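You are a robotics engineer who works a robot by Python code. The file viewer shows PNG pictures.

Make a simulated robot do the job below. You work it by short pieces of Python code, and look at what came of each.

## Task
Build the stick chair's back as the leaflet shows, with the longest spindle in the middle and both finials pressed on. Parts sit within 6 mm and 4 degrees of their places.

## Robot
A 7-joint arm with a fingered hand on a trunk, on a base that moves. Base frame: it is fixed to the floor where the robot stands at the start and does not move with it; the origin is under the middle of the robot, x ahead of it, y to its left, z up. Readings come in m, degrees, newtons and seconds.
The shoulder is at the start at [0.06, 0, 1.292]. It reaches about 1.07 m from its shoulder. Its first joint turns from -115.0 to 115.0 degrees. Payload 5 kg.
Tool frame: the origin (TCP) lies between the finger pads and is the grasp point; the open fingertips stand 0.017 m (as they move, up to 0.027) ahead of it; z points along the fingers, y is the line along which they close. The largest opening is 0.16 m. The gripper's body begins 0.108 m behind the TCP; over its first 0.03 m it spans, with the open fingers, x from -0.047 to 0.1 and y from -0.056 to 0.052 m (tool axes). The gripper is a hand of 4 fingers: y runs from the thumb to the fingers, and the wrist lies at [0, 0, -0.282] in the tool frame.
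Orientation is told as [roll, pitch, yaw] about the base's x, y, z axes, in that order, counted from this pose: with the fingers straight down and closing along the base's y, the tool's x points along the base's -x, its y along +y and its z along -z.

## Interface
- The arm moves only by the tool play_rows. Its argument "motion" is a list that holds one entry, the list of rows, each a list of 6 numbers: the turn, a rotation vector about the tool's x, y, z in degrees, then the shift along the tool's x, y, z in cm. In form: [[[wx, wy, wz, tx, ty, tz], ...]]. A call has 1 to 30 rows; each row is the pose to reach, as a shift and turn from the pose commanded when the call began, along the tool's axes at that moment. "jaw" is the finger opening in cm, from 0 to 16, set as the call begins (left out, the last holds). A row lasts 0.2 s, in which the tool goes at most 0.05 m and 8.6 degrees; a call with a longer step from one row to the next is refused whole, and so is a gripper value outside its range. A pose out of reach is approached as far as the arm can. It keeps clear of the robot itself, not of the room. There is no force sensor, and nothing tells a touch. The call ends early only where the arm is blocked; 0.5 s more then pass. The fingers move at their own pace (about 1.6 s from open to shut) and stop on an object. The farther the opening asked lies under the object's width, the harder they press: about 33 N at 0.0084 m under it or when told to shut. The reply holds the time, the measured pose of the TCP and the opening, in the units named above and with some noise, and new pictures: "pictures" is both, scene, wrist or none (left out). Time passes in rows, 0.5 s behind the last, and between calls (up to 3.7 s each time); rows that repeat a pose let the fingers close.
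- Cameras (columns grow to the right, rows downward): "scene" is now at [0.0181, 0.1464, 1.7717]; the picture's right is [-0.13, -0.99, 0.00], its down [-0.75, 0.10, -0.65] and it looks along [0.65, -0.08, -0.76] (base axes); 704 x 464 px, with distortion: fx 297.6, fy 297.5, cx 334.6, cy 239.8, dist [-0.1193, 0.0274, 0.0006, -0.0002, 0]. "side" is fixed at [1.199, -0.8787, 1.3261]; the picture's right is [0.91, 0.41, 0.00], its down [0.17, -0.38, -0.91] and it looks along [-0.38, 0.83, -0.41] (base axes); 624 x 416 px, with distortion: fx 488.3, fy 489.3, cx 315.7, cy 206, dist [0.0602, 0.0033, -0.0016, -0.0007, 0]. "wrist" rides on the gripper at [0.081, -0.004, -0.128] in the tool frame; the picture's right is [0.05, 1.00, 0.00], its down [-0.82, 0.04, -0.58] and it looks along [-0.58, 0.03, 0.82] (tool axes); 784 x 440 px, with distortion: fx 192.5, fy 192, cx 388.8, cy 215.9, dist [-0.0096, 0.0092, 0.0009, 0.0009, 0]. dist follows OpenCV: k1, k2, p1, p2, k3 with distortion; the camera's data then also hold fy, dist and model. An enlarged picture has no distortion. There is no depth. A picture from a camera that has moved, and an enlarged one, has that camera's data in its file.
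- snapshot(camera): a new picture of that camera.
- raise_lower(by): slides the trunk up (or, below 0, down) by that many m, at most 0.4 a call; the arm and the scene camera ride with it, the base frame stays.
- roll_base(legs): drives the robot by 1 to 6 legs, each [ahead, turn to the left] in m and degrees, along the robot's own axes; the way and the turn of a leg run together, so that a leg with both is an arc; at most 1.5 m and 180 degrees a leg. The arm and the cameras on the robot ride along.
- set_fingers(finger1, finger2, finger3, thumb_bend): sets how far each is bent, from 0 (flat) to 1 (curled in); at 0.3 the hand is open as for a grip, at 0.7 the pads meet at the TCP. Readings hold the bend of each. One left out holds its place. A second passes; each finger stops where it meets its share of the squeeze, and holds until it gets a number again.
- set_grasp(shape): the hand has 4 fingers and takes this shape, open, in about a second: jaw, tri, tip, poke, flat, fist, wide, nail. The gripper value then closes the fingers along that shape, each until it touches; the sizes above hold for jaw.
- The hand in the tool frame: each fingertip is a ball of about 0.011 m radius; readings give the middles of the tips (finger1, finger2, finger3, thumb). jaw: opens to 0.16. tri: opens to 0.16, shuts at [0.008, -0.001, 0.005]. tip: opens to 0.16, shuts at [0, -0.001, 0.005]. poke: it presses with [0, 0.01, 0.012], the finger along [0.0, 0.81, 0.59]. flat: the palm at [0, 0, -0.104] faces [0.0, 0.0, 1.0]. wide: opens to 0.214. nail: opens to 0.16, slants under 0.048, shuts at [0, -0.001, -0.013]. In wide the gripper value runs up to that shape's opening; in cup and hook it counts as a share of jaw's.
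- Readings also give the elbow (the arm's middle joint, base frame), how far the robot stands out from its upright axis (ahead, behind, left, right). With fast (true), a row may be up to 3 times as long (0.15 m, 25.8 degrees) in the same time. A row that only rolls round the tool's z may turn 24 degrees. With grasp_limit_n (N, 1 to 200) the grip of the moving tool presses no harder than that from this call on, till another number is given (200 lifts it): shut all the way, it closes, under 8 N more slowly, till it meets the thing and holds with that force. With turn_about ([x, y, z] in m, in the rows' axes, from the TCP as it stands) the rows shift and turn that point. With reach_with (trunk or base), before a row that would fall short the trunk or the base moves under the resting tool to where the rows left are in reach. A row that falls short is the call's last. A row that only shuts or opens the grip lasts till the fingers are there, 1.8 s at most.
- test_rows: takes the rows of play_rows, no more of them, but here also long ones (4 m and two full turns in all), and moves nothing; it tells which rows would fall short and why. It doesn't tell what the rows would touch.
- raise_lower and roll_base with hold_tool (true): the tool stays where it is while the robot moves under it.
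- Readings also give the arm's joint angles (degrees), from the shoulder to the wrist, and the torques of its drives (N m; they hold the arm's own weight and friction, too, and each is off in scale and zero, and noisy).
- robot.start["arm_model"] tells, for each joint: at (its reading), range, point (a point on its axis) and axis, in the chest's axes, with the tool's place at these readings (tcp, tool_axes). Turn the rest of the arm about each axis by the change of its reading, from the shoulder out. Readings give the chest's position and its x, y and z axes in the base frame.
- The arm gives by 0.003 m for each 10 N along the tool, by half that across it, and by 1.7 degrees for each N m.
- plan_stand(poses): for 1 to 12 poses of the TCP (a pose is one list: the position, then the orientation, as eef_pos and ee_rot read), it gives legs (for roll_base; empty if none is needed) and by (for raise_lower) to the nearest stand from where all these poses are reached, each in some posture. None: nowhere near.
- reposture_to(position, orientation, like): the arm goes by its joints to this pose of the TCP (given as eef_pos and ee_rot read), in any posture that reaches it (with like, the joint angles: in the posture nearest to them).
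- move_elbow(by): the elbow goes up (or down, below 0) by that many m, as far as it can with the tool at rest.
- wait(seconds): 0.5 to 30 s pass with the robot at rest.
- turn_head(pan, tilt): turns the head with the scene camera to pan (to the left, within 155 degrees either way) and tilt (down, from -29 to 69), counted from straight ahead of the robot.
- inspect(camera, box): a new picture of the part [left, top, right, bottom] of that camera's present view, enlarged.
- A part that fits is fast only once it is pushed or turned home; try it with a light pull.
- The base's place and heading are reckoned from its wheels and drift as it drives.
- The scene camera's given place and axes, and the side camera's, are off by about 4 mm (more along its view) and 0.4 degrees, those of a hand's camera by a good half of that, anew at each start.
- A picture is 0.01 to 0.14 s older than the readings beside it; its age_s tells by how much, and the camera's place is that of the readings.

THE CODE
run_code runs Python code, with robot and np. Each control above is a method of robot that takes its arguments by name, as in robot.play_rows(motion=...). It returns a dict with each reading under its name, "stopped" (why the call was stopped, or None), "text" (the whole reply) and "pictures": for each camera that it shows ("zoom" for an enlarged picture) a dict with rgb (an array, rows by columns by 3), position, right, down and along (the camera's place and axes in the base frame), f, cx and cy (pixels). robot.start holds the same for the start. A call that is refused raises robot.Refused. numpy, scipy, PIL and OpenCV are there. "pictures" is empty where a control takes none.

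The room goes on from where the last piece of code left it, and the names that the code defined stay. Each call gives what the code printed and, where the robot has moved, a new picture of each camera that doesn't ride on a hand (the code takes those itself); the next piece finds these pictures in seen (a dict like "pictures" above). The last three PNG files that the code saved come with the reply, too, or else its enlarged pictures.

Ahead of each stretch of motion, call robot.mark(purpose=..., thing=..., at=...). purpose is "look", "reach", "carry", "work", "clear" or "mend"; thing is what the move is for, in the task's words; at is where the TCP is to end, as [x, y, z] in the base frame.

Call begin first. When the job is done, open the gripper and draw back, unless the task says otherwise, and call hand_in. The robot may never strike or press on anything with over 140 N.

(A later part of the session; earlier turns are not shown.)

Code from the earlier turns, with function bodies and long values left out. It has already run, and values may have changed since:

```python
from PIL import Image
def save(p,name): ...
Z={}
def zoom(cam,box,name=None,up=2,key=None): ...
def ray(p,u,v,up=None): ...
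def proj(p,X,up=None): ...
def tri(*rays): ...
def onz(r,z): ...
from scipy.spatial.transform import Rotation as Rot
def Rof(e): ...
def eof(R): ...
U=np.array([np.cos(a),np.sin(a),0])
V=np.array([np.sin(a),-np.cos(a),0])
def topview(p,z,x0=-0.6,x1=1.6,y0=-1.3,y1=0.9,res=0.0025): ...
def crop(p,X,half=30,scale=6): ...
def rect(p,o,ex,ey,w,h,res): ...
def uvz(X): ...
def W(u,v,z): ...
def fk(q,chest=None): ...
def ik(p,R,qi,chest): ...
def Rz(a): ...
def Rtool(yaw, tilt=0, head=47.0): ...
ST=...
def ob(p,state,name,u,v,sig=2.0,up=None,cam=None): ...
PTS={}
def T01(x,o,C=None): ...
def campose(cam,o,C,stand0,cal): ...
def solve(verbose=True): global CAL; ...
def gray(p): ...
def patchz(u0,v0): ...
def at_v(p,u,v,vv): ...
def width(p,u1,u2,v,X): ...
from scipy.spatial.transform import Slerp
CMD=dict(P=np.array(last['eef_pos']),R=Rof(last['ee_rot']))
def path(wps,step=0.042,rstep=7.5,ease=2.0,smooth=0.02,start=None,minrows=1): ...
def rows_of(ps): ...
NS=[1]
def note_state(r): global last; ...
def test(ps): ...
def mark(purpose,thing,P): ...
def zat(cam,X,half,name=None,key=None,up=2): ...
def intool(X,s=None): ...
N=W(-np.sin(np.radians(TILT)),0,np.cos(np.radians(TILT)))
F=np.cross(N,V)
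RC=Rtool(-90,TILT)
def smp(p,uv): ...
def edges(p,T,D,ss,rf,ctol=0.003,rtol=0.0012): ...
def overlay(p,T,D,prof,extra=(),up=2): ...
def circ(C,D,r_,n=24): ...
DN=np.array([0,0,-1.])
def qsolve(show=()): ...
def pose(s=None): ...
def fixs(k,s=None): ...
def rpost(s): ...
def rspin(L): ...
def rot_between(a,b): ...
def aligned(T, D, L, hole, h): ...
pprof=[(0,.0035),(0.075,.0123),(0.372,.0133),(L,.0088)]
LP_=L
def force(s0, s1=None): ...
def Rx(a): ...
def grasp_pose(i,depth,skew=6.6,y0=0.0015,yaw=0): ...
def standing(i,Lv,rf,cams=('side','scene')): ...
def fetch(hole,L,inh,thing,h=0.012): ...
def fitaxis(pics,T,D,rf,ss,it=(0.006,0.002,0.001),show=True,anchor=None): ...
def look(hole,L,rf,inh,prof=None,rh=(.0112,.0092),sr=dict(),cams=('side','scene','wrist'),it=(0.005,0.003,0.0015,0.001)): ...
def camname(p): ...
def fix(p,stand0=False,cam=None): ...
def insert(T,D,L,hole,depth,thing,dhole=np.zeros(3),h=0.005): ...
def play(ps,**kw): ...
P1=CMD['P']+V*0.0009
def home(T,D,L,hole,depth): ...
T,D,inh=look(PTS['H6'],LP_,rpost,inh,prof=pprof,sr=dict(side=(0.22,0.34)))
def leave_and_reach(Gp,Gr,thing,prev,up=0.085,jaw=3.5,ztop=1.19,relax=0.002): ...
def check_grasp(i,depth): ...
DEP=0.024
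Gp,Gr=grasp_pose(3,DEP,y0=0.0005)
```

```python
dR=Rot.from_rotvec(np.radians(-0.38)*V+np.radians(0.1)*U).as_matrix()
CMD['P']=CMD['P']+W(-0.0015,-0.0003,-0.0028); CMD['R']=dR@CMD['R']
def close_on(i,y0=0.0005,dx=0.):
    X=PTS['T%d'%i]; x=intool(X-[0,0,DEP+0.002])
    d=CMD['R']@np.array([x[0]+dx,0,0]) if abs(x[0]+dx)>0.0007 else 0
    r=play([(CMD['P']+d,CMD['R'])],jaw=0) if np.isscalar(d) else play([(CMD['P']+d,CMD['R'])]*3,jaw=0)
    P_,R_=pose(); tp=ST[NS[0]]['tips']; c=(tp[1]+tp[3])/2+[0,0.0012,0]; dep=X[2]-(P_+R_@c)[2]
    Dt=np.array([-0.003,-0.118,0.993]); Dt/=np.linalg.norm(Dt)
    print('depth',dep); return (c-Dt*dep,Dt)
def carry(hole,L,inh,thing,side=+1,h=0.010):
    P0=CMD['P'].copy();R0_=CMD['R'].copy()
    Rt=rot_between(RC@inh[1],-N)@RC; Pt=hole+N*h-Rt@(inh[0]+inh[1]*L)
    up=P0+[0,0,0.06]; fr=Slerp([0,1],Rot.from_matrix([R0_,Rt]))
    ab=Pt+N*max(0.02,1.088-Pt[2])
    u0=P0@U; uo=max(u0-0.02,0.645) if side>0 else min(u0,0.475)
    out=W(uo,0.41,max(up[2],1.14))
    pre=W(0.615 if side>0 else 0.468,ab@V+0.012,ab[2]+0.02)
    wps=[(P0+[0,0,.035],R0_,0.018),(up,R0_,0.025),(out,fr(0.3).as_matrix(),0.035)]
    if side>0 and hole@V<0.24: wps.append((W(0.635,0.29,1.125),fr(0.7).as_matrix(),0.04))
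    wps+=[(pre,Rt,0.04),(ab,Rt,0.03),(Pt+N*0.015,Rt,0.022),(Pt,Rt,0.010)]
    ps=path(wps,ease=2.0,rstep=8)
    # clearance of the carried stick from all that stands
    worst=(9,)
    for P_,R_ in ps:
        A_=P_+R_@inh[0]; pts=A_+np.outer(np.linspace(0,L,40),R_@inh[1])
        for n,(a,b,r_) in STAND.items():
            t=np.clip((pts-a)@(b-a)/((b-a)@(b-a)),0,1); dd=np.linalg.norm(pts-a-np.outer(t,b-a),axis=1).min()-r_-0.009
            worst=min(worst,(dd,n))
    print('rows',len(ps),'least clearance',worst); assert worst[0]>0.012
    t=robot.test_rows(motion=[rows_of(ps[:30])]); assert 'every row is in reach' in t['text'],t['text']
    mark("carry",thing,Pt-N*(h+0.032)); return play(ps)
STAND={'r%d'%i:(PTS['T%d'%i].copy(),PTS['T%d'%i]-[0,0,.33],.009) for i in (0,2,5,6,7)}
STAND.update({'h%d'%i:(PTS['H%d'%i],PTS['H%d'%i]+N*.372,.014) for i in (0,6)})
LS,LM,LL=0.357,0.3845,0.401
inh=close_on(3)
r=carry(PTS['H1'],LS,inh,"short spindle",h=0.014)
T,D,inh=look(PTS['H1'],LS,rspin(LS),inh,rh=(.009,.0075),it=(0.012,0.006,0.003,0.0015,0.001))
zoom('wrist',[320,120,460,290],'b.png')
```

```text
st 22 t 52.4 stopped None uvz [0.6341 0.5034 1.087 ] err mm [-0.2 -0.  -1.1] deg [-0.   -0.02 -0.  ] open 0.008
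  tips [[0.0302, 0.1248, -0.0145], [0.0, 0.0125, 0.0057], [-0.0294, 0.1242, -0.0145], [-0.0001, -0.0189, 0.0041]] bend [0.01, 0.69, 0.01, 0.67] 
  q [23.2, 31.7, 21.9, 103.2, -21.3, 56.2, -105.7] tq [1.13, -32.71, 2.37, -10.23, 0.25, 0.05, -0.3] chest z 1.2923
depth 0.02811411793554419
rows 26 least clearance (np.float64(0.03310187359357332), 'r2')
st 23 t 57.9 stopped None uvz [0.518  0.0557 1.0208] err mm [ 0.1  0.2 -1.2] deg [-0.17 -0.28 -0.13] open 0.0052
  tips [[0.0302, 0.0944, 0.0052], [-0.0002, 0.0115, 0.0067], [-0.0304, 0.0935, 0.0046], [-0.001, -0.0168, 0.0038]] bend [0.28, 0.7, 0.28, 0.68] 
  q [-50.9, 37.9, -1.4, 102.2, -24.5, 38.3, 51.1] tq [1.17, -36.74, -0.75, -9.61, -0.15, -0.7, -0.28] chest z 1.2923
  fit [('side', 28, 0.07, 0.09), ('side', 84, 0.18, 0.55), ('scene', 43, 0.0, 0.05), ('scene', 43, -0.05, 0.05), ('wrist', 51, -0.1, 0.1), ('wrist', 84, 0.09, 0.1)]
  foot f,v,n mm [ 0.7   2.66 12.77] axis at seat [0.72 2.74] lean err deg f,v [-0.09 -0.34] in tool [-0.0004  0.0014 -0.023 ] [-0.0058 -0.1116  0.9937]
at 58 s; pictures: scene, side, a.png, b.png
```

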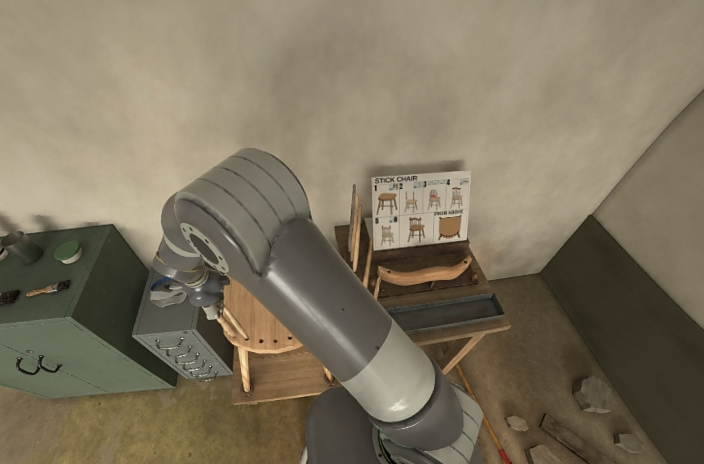

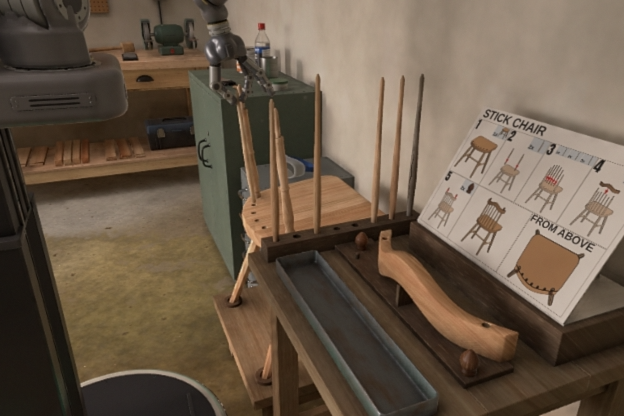

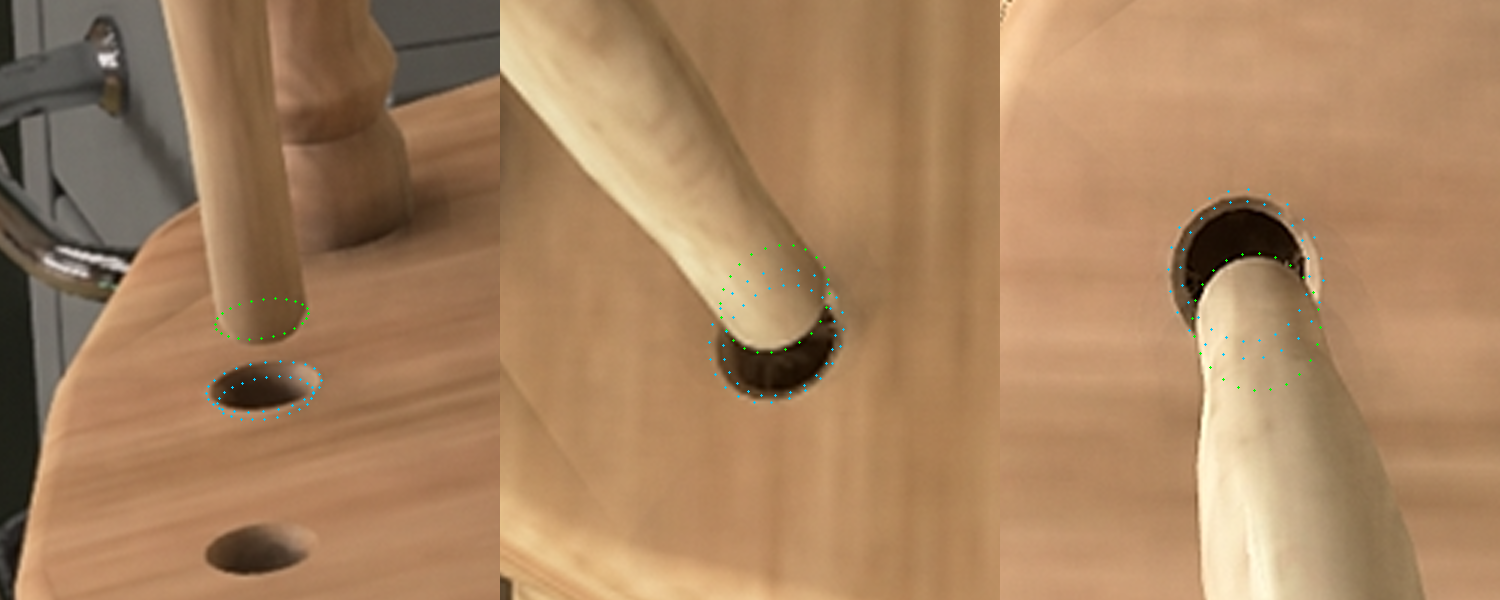

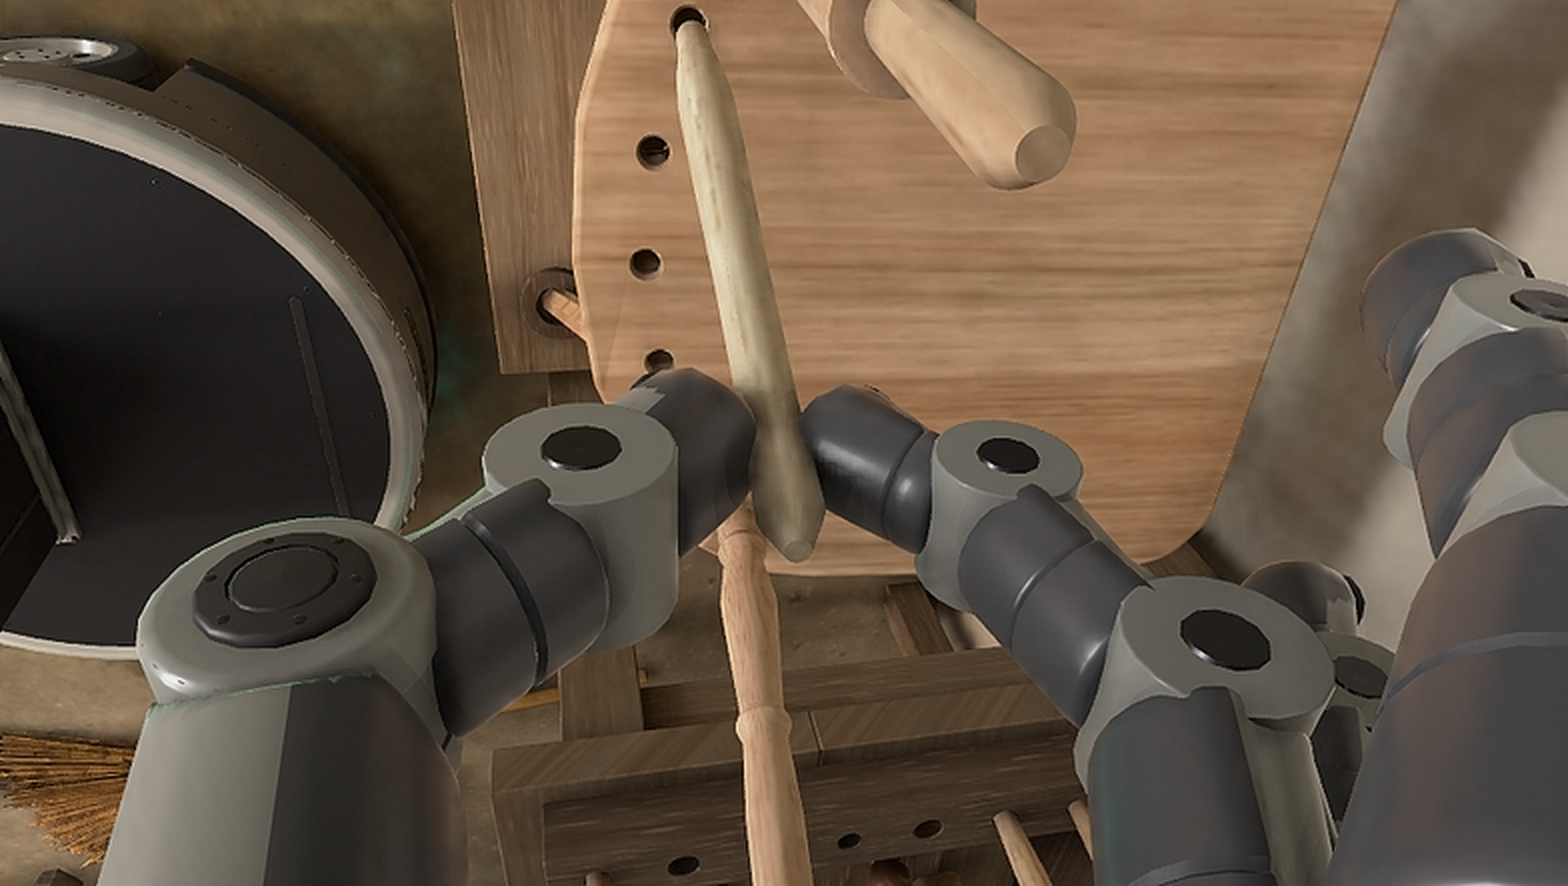

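```python
def enter(T,D,L,hole,thing,depth=0.007,bias=np.zeros(3)):
    s0=NS[0]; off=T+D*L-hole-bias; d=-(off@F)*F-(off@V)*V; n=off@N; P0=CMD['P']; R_=CMD['R']
    mark("work",thing,P0+d-N*(n+0.031))
    ps=[(P0+d*0.6-N*(n-0.004)*0.35,R_),(P0+d-N*(n-0.004)*0.75,R_),(P0+d-N*(n-0.003),R_),(P0+d-N*(n-0.000),R_),(P0+d-N*(n+0.003),R_),(P0+d-N*(n+depth),R_)]
    r=play(ps); force(s0); return r
r=enter(T,D,LS,PTS['H1'],"short spindle")
T,D,inh=look(PTS['H1'],LS,rspin(LS),inh,rh=(.009,.0075))
```

```text
st 24 t 59.4 stopped None uvz [0.5195 0.0529 1.0008] err mm [ 0.5  0.1 -1.5] deg [-0.17 -0.28 -0.13] open 0.0052
  tips [[0.0302, 0.0944, 0.0052], [-0.0002, 0.0115, 0.0067], [-0.0304, 0.0935, 0.0046], [-0.001, -0.0168, 0.0038]] bend [0.28, 0.7, 0.28, 0.68] 
  q [-51.1, 40.3, -1.7, 101.7, -24.2, 36.2, 52.3] tq [1.78, -38.06, -0.87, -9.34, -0.11, -0.59, -0.38] chest z 1.2923
  give f,v,n mm [ 0.4 -0.1 -0.3] dtq [ 0.61 -1.32 -0.12  0.27  0.04  0.11 -0.1 ]
  fit [('side', 32, 0.29, 0.33), ('side', 83, 0.04, 0.61), ('scene', 42, 0.0, 0.04), ('scene', 42, -0.0, 0.05), ('wrist', 54, -0.04, 0.07), ('wrist', 83, 0.05, 0.1)]
  foot f,v,n mm [-0.35  1.14 -7.28] axis at seat [-0.34  1.07] lean err deg f,v [ 0.07 -0.54] in tool [-0.0004  0.0016 -0.023 ] [-0.0093 -0.1145  0.9934]
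at 59 s; pictures: scene, side, a.png
```

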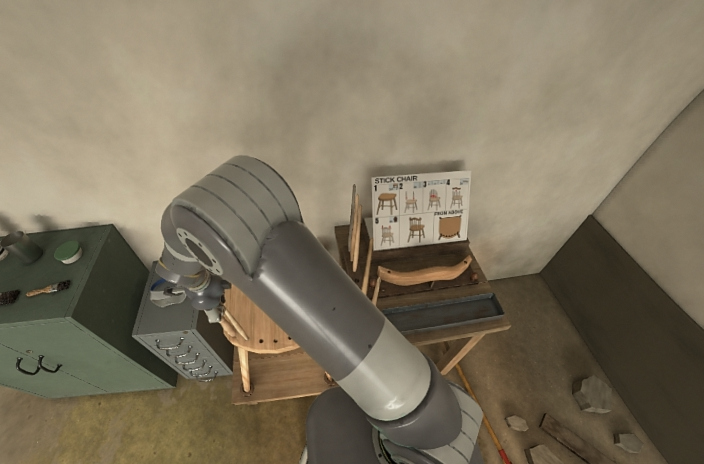

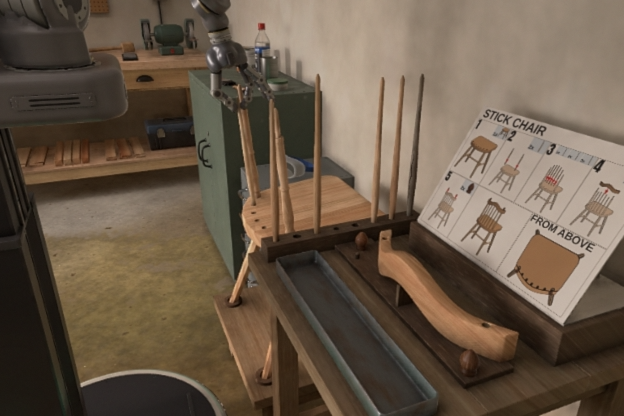

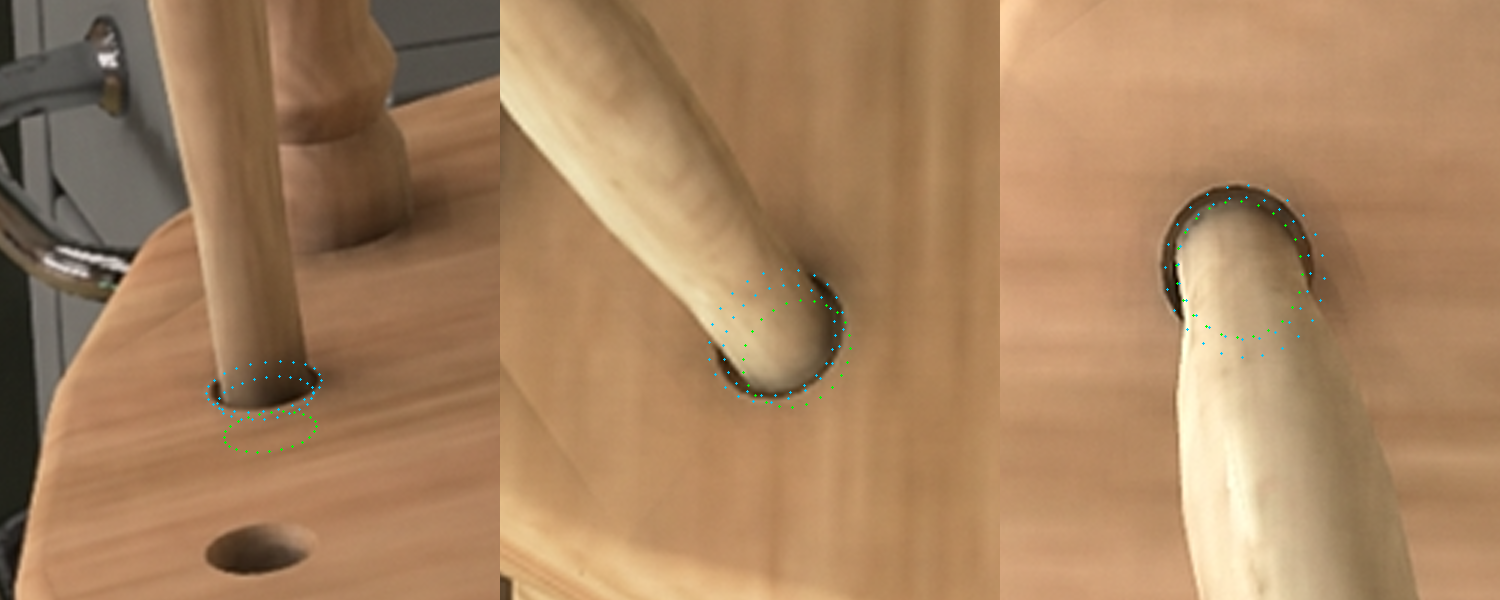

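```python
r=home(T,D,LS,PTS['H1'],0.034)
T,D,inh=look(PTS['H1'],LS,rspin(LS),inh,rh=(.009,.0075))
zoom('wrist',[320,120,460,290],'b.png')
```

```text
st 25 t 60.8 stopped None uvz [0.5211 0.0538 0.9757] err mm [ 0.  -2.1  0. ] deg [-0.21 -0.25 -0.17] open 0.0058
  tips [[0.03, 0.0949, 0.0051], [-0.0002, 0.0115, 0.0067], [-0.0303, 0.0933, 0.0038], [0.0, -0.0157, 0.0034]] bend [0.27, 0.7, 0.27, 0.68] 
  q [-50.9, 42.8, -2.0, 101.8, -23.5, 32.4, 53.6] tq [1.59, -34.67, -0.67, -7.63, -0.09, -0.61, -0.29] chest z 1.2924
  give f,v,n mm [-0.3 -2.2  1.6] dtq [-0.19  3.39  0.2   1.71  0.02 -0.02  0.09]
  fit [('side', 32, 0.22, 0.25), ('side', 77, -0.18, 0.51), ('scene', 36, 0.03, 0.15), ('scene', 36, 0.01, 0.11), ('wrist', 51, -0.05, 0.1), ('wrist', 77, 0.05, 0.1)]
  foot f,v,n mm [ -0.29   1.21 -32.43] axis at seat [-0.29  1.02] lean err deg f,v [-0.01 -0.34] in tool [-0.0006  0.002  -0.0229] [-0.0145 -0.1148  0.9933]
at 61 s; pictures: scene, side, a.png, b.png
```

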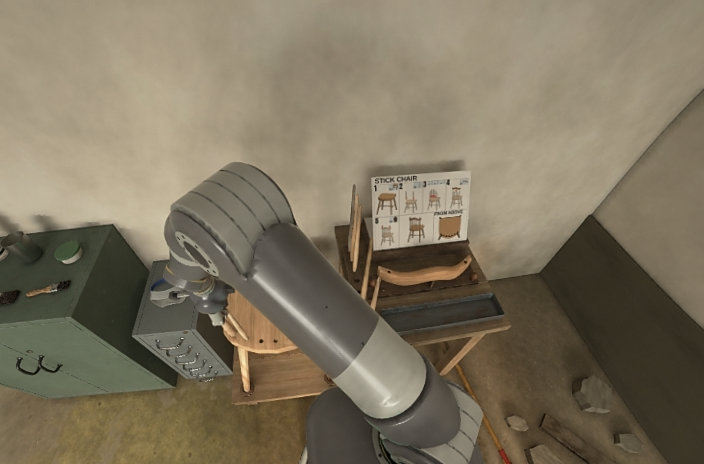

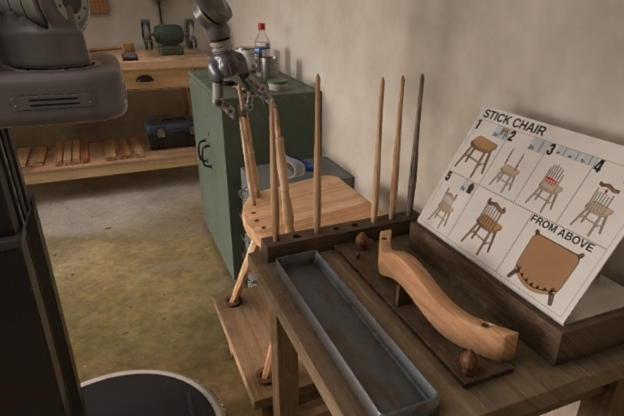

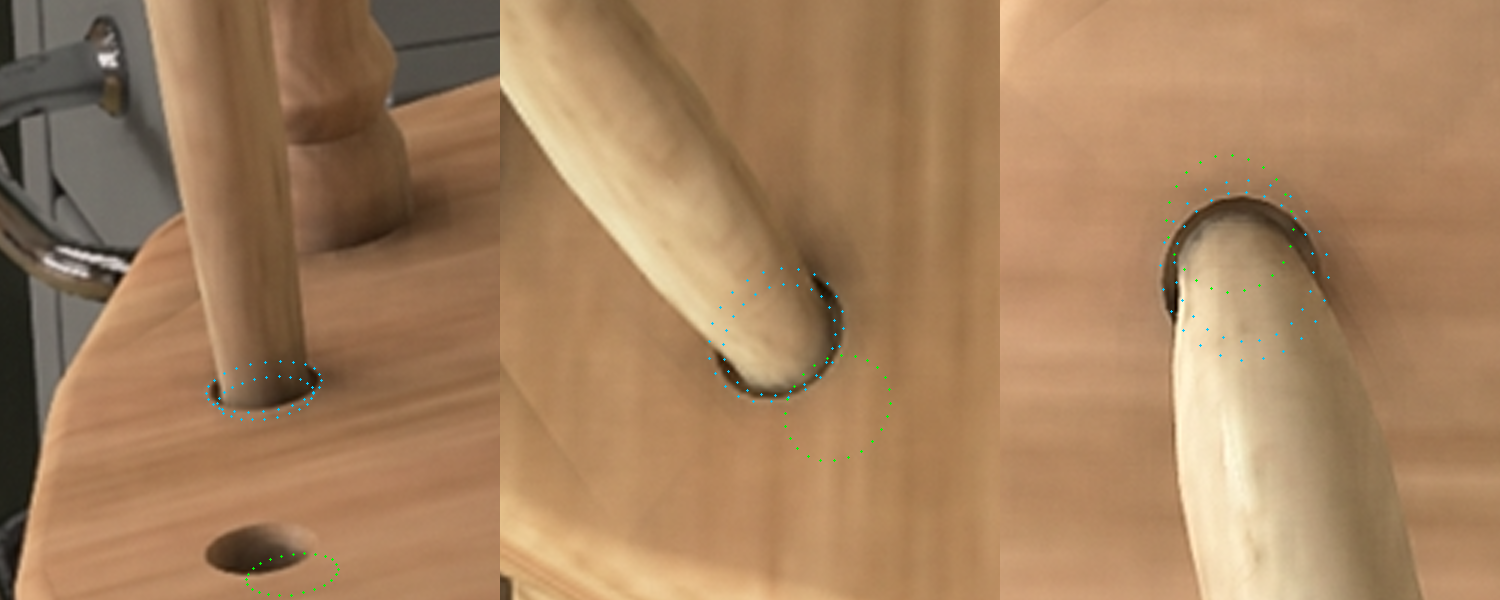

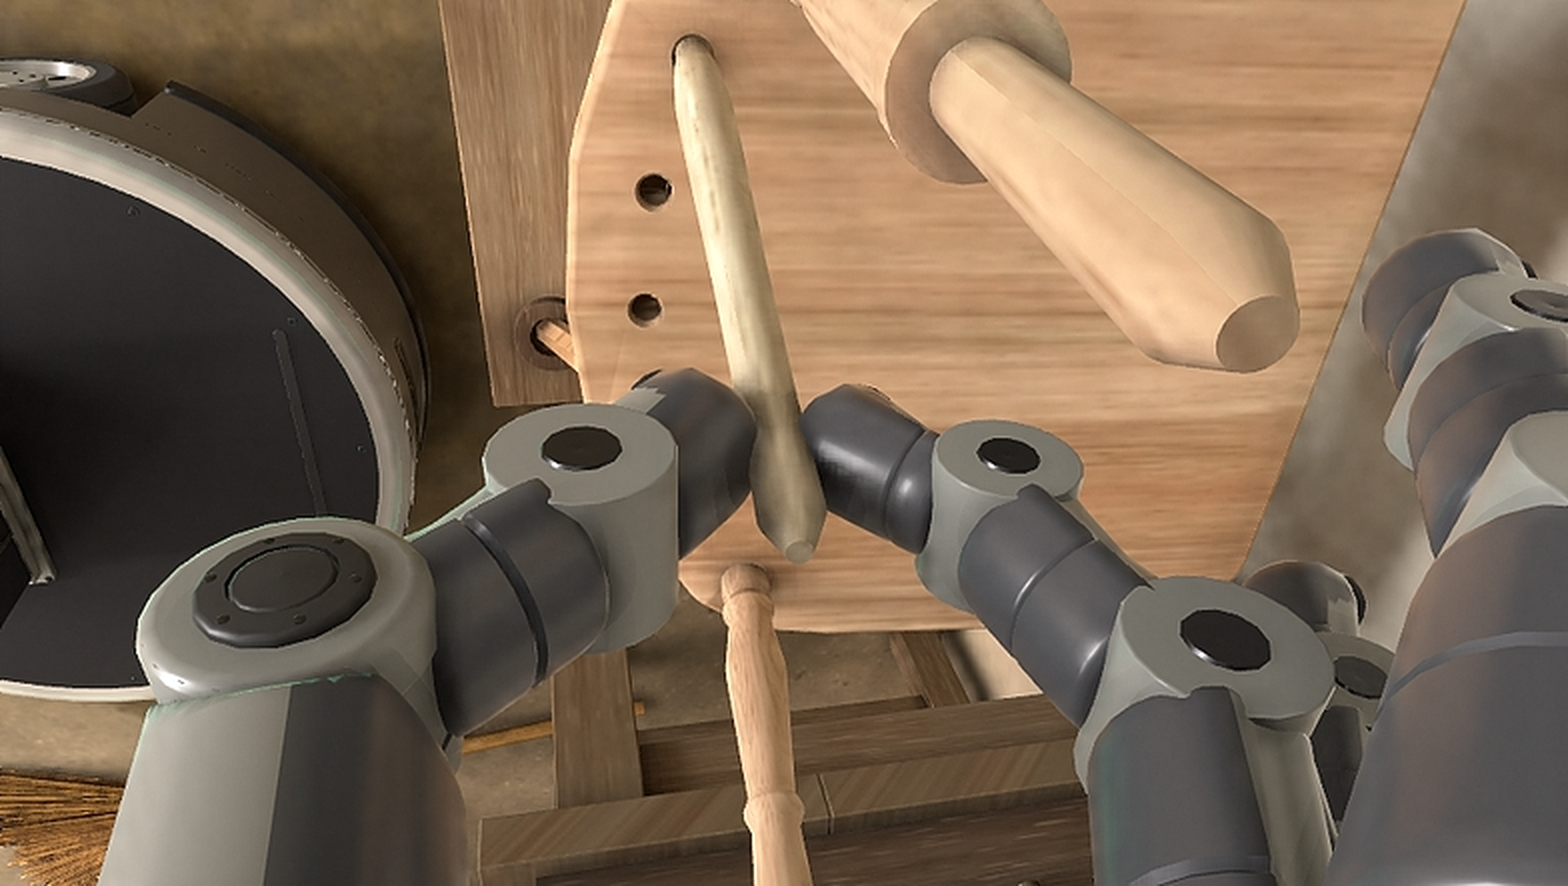

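```python
def leave_and_reach(Gp,Gr,thing,prev,jaw=3.5,ztop=1.19,relax=0.0015):
    P0=CMD['P']+N*relax; R0_=CMD['R'].copy(); up=max(0.05,1.085-P0[2])
    mark("clear",prev,P0+N*up)
    play([(P0,R0_)]*2,jaw=jaw)
    top=np.array([Gp[0],Gp[1],max(ztop,Gp[2]+0.06)])
    mid=top-V*0.11; mid[2]-=0.005
    mark("reach",thing,Gp)
    ps=path([(P0+N*up,R0_,0.03),(mid,Gr,0.046),(top,Gr,0.04),(Gp+[0,0,.03],Gr,0.03),(Gp,Gr,0.018)],rstep=8)
    t=robot.test_rows(motion=[rows_of(ps)]); assert 'every row is in reach' in t['text'],t['text']
    return play(ps)
STAND['h1']=(PTS['H1'],PTS['H1']+N*.325,.009)
Gp,Gr=grasp_pose(0,DEP,y0=0.0)
r=leave_and_reach(Gp,Gr,"short spindle","short spindle",ztop=1.18)
check_grasp(0,DEP)
standing(1,0.325,rspin(LS)); standing(0,0.372,rpost);
```

```text
st 26 t 61.7 stopped None uvz [0.5226 0.0553 0.9761] err mm [ 1.8 -0.6 -1.1] deg [-0.31 -0.25 -0.17] open 0.024
  tips [[0.0295, 0.1026, 0.0011], [-0.0007, 0.0219, 0.0076], [-0.0304, 0.1017, 0.0006], [0.0002, -0.0245, 0.0046]] bend [0.21, 0.64, 0.21, 0.63] 
  q [-50.9, 42.8, -2.0, 101.9, -23.5, 32.4, 53.6] tq [1.18, -37.59, -0.69, -9.11, -0.16, -0.46, -0.35] chest z 1.2922
st 27 t 66.9 stopped None uvz [0.4794 0.5041 1.0909] err mm [ 0.7 -0.1 -0.1] deg [ 0.  -0.1 -0.2] open 0.0348
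  tips [[0.0297, 0.1194, -0.0094], [0.0001, 0.0281, 0.007], [-0.0297, 0.1225, -0.0131], [-0.0002, -0.0302, 0.0038]] bend [0.05, 0.61, 0.02, 0.61] 
  q [12.5, 12.1, 3.9, 131.2, -2.4, 44.5, -118.2] tq [1.37, -22.21, -0.05, -8.25, 0.24, -0.02, -0.32] chest z 1.2923
stick in tool mm [ 0.732  -0.0669  4.8667]
  fit [('side', 76, 0.0, 0.1), ('scene', 76, 0.0, 0.05)]
 stick 1 top f,v mm [-4.6  1. ] at seat [-1.1  0.8]
  fit [('side', 59, -0.04, 0.63), ('scene', 59, 0.0, 0.05)]
 stick 0 top f,v mm [-2.4 -1.1] at seat [-3.   2.3]
at 67 s; pictures: scene, side, b.png
```

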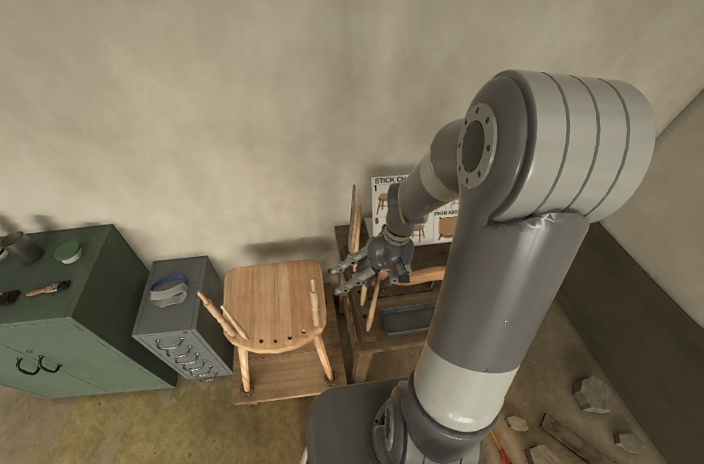

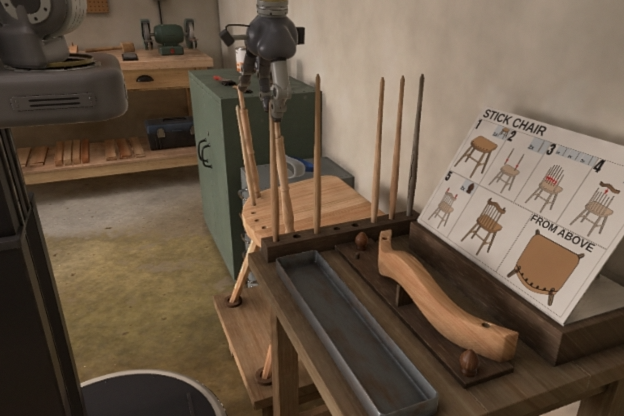

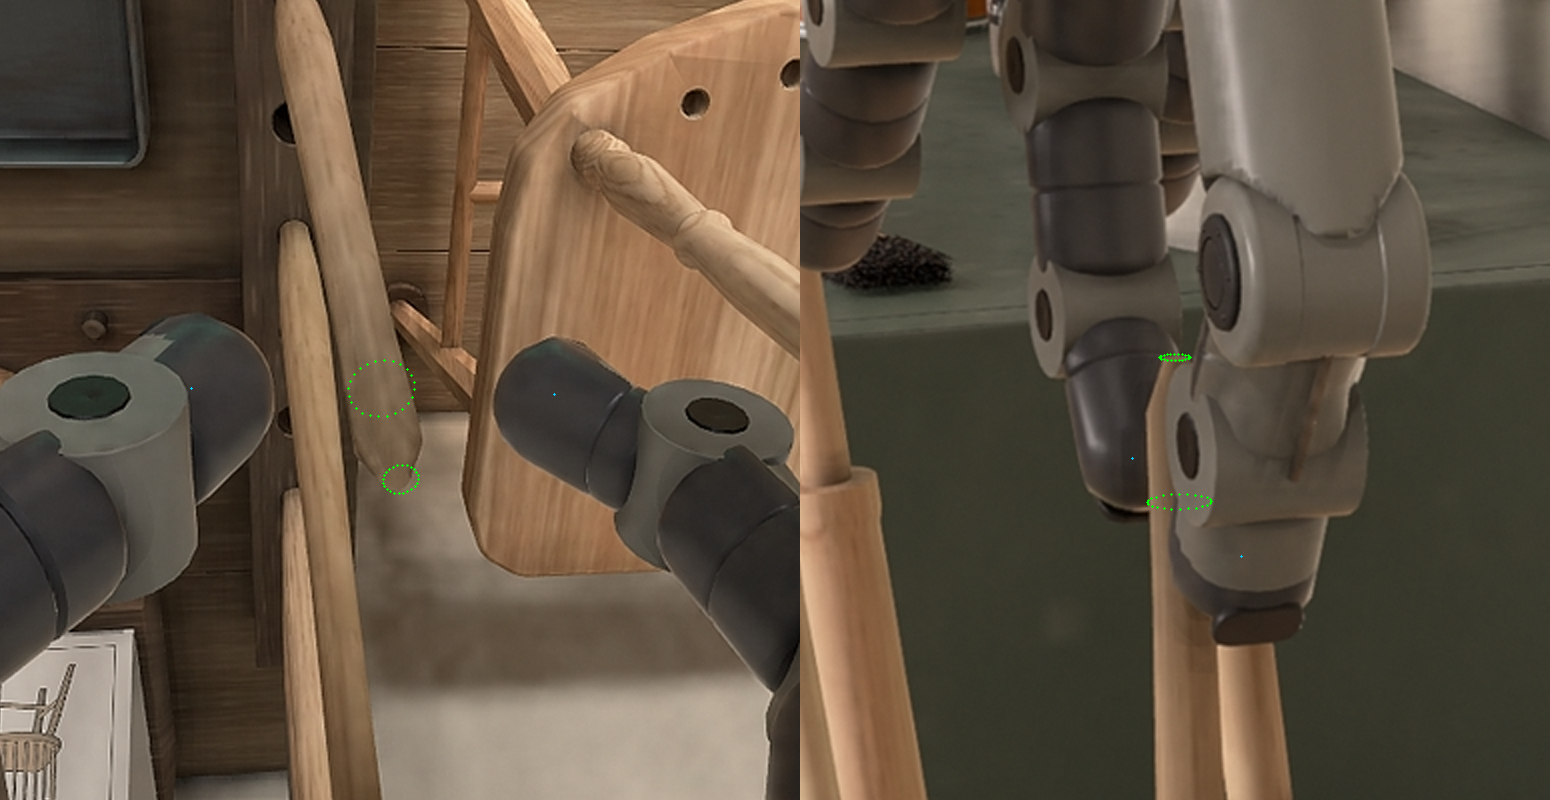

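```python
del STAND['r0']
def close_on(i):
    X=PTS['T%d'%i]; x=intool(X-[0,0,DEP])
    d=CMD['R']@np.array([x[0] if abs(x[0])>0.001 else 0,0,0])
    if np.linalg.norm(d)>0: r=play([(CMD['P']+d,CMD['R'])]*3,jaw=0)
    else: r=play([(CMD['P'],CMD['R'])],jaw=0)
    P_,R_=pose(); tp=ST[NS[0]]['tips']; c=(tp[1]+tp[3])/2+[0,0.0015,0]; dep=X[2]-(P_+R_@c)[2]
    Dt=np.array([-0.008,-0.116,0.993]); Dt/=np.linalg.norm(Dt)
    print('depth',dep); return (c-Dt*dep,Dt)
inh=close_on(0)
r=carry(PTS['H5'],LS,inh,"short spindle",side=-1,h=0.011)
T,D,inh=look(PTS['H5'],LS,rspin(LS),inh,rh=(.009,.0075),it=(0.012,0.006,0.003,0.0015,0.001),sr=dict(side=(0.05,0.32)))
```

```text
st 28 t 68.8 stopped None uvz [0.4793 0.5039 1.0912] err mm [ 0.7 -0.3  0.2] deg [-0.1 -0.  -0.2] open 0.0064
  tips [[0.0297, 0.1126, -0.0035], [-0.0006, 0.0102, 0.0065], [-0.0302, 0.1124, -0.0053], [0.0004, -0.0157, 0.0034]] bend [0.12, 0.7, 0.12, 0.67] 
  q [12.5, 12.0, 4.0, 131.3, -2.4, 44.4, -118.2] tq [1.75, -21.47, 0.29, -8.82, 0.2, 0.1, -0.35] chest z 1.2923
depth 0.02391886202182958
rows 22 least clearance (np.float64(0.038163971899988575), 'h6')
st 29 t 73.7 stopped None uvz [0.5187 0.2745 1.0246] err mm [ 0.9 -0.3  0. ] deg [-0.35 -0.06  0.23] open 0.0064
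  tips [[0.0303, 0.0945, 0.0049], [-0.0006, 0.0102, 0.0065], [-0.0302, 0.1062, -0.0001], [0.0004, -0.0157, 0.0034]] bend [0.27, 0.7, 0.17, 0.67] 
  q [-23.1, 24.1, 6.8, 128.4, -31.2, 21.8, 46.1] tq [1.06, -27.7, 0.02, -7.37, -0.14, -0.66, -0.31] chest z 1.2923
  fit [('side', 19, 0.72, 0.72), ('side', 68, 0.3, 0.3), ('scene', 43, -0.1, 0.15), ('scene', 43, -0.2, 0.51), ('wrist', 55, 0.04, 0.11), ('wrist', 84, 0.1, 0.19)]
  foot f,v,n mm [-4.61 -3.25 10.99] axis at seat [-4.74 -3.32] lean err deg f,v [0.68 0.34] in tool [ 0.0009  0.0002 -0.019 ] [ 0.0037 -0.1267  0.9919]
at 74 s; pictures: scene, side, a.png
```

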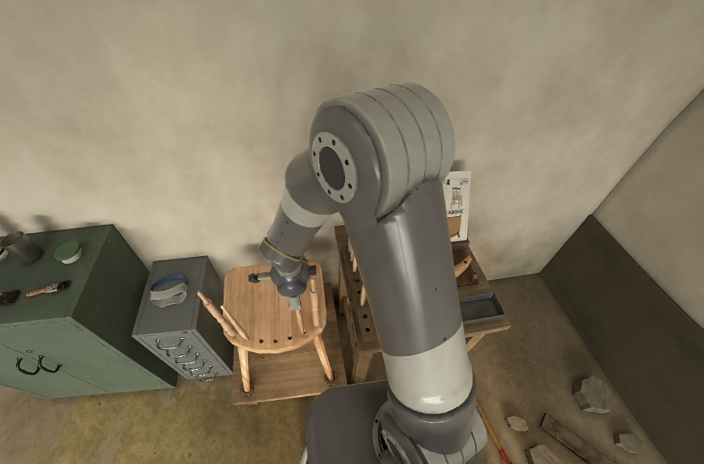

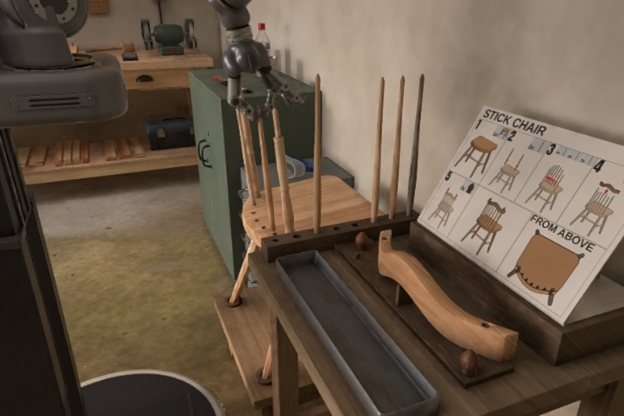

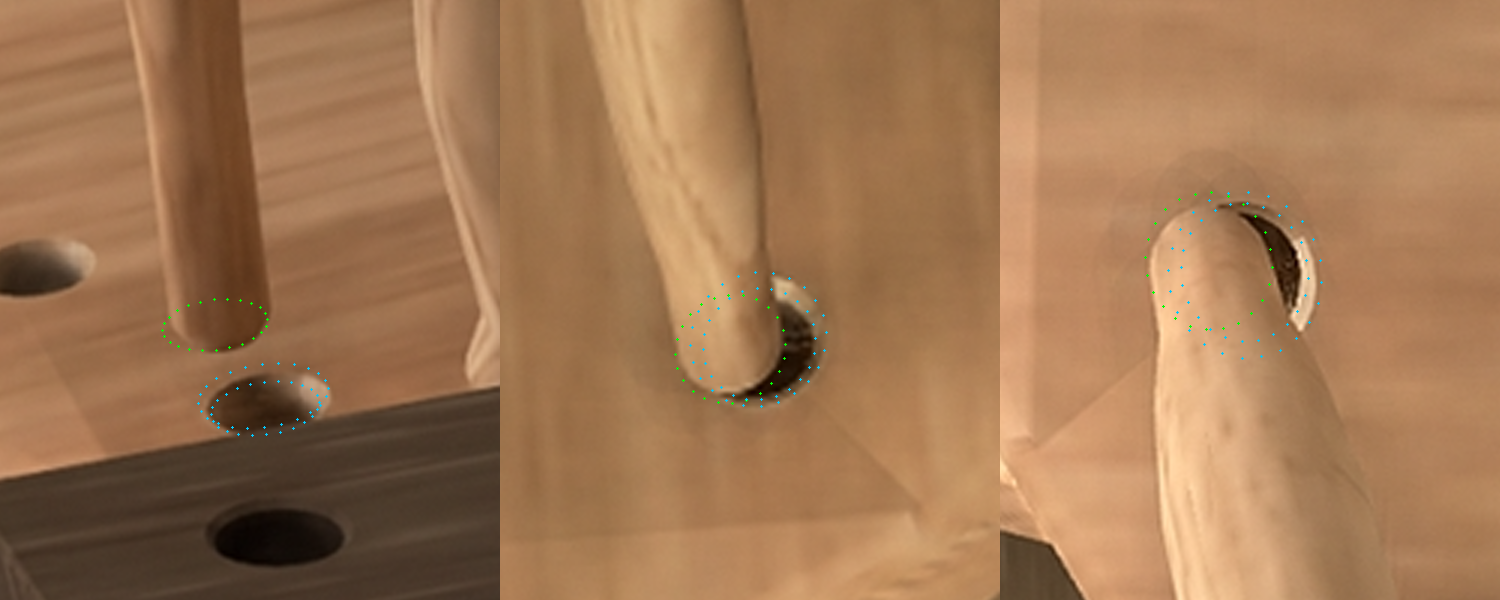

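```python
r=enter(T,D,LS,PTS['H5'],"short spindle",bias=-F*0.0004-N*0.001)
T,D,inh=look(PTS['H5'],LS,rspin(LS),inh,rh=(.009,.0075),sr=dict(side=(0.05,0.32)))
```

```text
st 30 t 75.3 stopped None uvz [0.5237 0.2771 1.0053] err mm [-0.1 -0.9 -0.7] deg [-0.25 -0.06 -0.17] open 0.0063
  tips [[0.0303, 0.0945, 0.0049], [-0.0006, 0.0102, 0.0065], [-0.0302, 0.1062, -0.0001], [0.0004, -0.0157, 0.0034]] bend [0.27, 0.7, 0.17, 0.67] 
  q [-24.1, 27.0, 4.9, 127.7, -31.8, 19.2, 48.0] tq [1.34, -28.44, -0.12, -7.3, -0.12, -0.7, -0.26] chest z 1.2923
  give f,v,n mm [-1.1 -0.6 -0.7] dtq [ 0.28 -0.74 -0.14  0.07  0.02 -0.04  0.05]
  fit [('side', 24, 0.29, 0.29), ('side', 68, -0.21, 0.25), ('scene', 42, 0.14, 0.2), ('scene', 42, -0.25, 0.37), ('wrist', 54, -0.09, 0.14), ('wrist', 83, -0.0, 0.11)]
  foot f,v,n mm [-0.09 -0.02 -8.69] axis at seat [0.02 0.03] lean err deg f,v [0.75 0.31] in tool [ 0.0005  0.002  -0.0187] [ 0.002  -0.1279  0.9918]
at 75 s; pictures: scene, side, a.png
```

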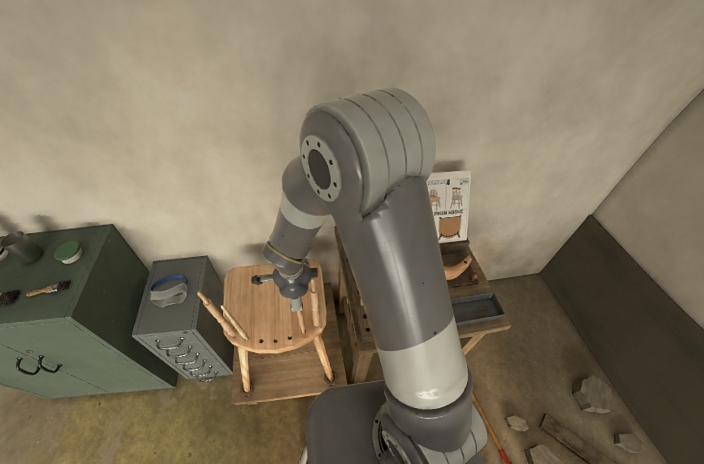

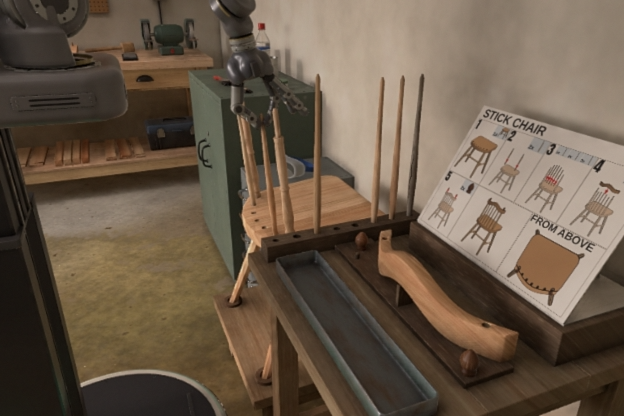

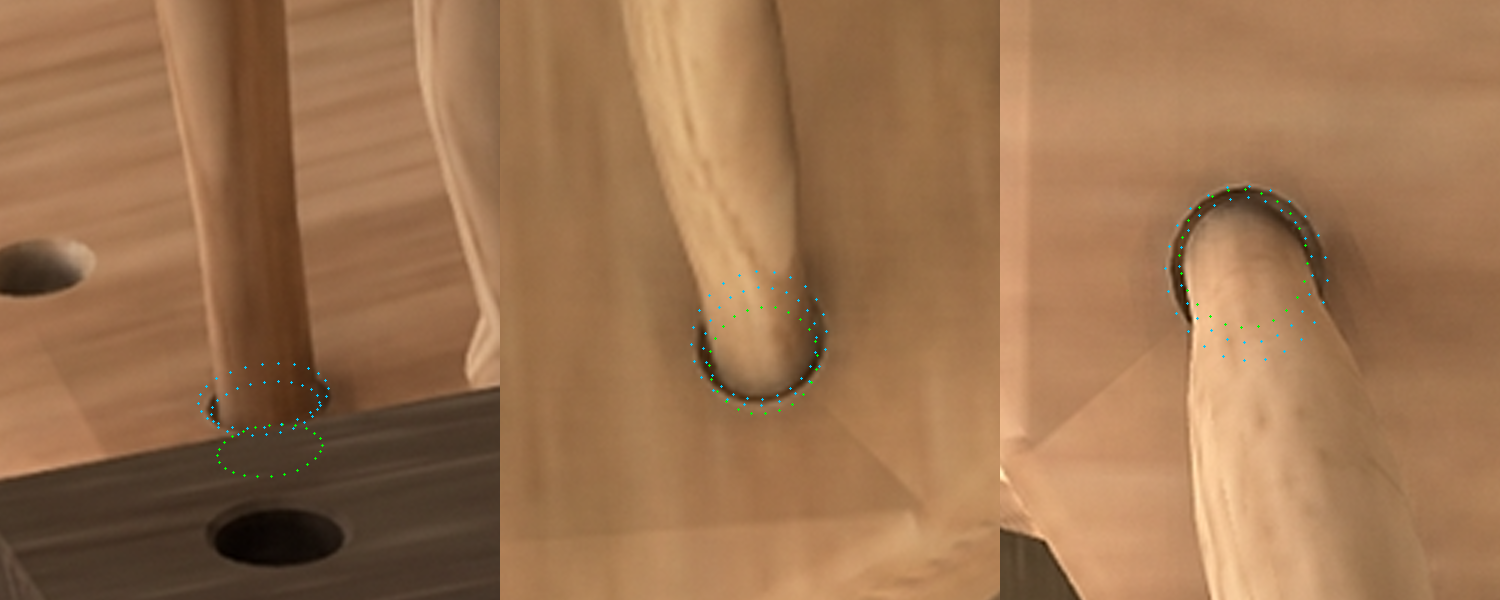

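```python
r=home(T,D,LS,PTS['H5'],0.0355)
T,D,inh=look(PTS['H5'],LS,rspin(LS),inh,rh=(.009,.0075),sr=dict(side=(0.05,0.32)))
assert not r['stopped'] and (T+D*LS-PTS['H5'])@N<-0.031
STAND['h5']=(PTS['H5'],PTS['H5']+N*.325,.009)
Gp,Gr=grasp_pose(5,DEP,y0=0.0)
r=leave_and_reach(Gp,Gr,"middle-length spindle","short spindle",ztop=1.195)
check_grasp(5,DEP)
standing(5,0.325,rspin(LS));
```

```text
st 31 t 76.8 stopped None uvz [0.5212 0.2753 0.978 ] err mm [-0.7 -0.9 -1. ] deg [-0.15  0.09 -0.14] open 0.0064
  tips [[0.0303, 0.0945, 0.0049], [-0.0006, 0.0102, 0.0065], [-0.0302, 0.1062, -0.0001], [-0.0001, -0.0153, 0.0029]] bend [0.27, 0.7, 0.17, 0.67] 
  q [-29.6, 30.5, -0.4, 128.1, -33.1, 13.6, 53.8] tq [1.72, -26.63, 0.07, -5.36, -0.01, -0.36, -0.35] chest z 1.2924
  give f,v,n mm [-0.6 -0.  -0.2] dtq [ 0.38  1.81  0.19  1.94  0.11  0.34 -0.09]
  fit [('side', 30, -0.14, 0.14), ('side', 68, -0.3, 0.4), ('scene', 35, 0.6, 0.6), ('scene', 35, -0.15, 0.2), ('wrist', 50, -0.15, 0.16), ('wrist', 76, 0.0, 0.1)]
  foot f,v,n mm [  0.91  -0.27 -35.69] axis at seat [ 0.79 -0.44] lean err deg f,v [-0.2  -0.27] in tool [ 0.0025  0.0023 -0.0187] [-0.0045 -0.1271  0.9919]
st 32 t 77.6 stopped None uvz [0.522  0.2751 0.9785] err mm [ 0.3 -1.1 -2. ] deg [-0.25 -0.01 -0.14] open 0.0176
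  tips [[0.0296, 0.0966, 0.0046], [-0.0002, 0.0153, 0.0054], [-0.0302, 0.1062, -0.0001], [-0.0002, -0.0204, 0.003]] bend [0.26, 0.68, 0.17, 0.65] 
  q [-29.6, 30.4, -0.4, 128.2, -33.1, 13.5, 53.8] tq [0.97, -28.31, -0.53, -6.57, -0.08, -0.67, -0.32] chest z 1.2922
st 33 t 82.7 stopped None uvz [0.738  0.5029 1.1181] err mm [ 0.9  0.1 -0.6] deg [ 0.  -0.2  0. ] open 0.0364
  tips [[0.0305, 0.1215, -0.013], [-0.0003, 0.0282, 0.0056], [-0.0304, 0.1237, -0.0151], [0.0001, -0.0299, 0.0035]] bend [0.02, 0.61, 0.02, 0.61] 
  q [24.4, 44.5, 30.9, 79.1, -36.7, 73.2, -104.5] tq [1.75, -39.52, 4.43, -11.03, 0.28, -0.15, -0.29] chest z 1.2932
stick in tool mm [0.8845 0.1774 4.4578]
  fit [('side', 76, -0.02, 0.16), ('scene', 76, -0.0, 0.1)]
 stick 5 top f,v mm [-3.6 -1.3] at seat [ 0.4 -0.9]
at 83 s; pictures: scene, side, a.png, b.png
```

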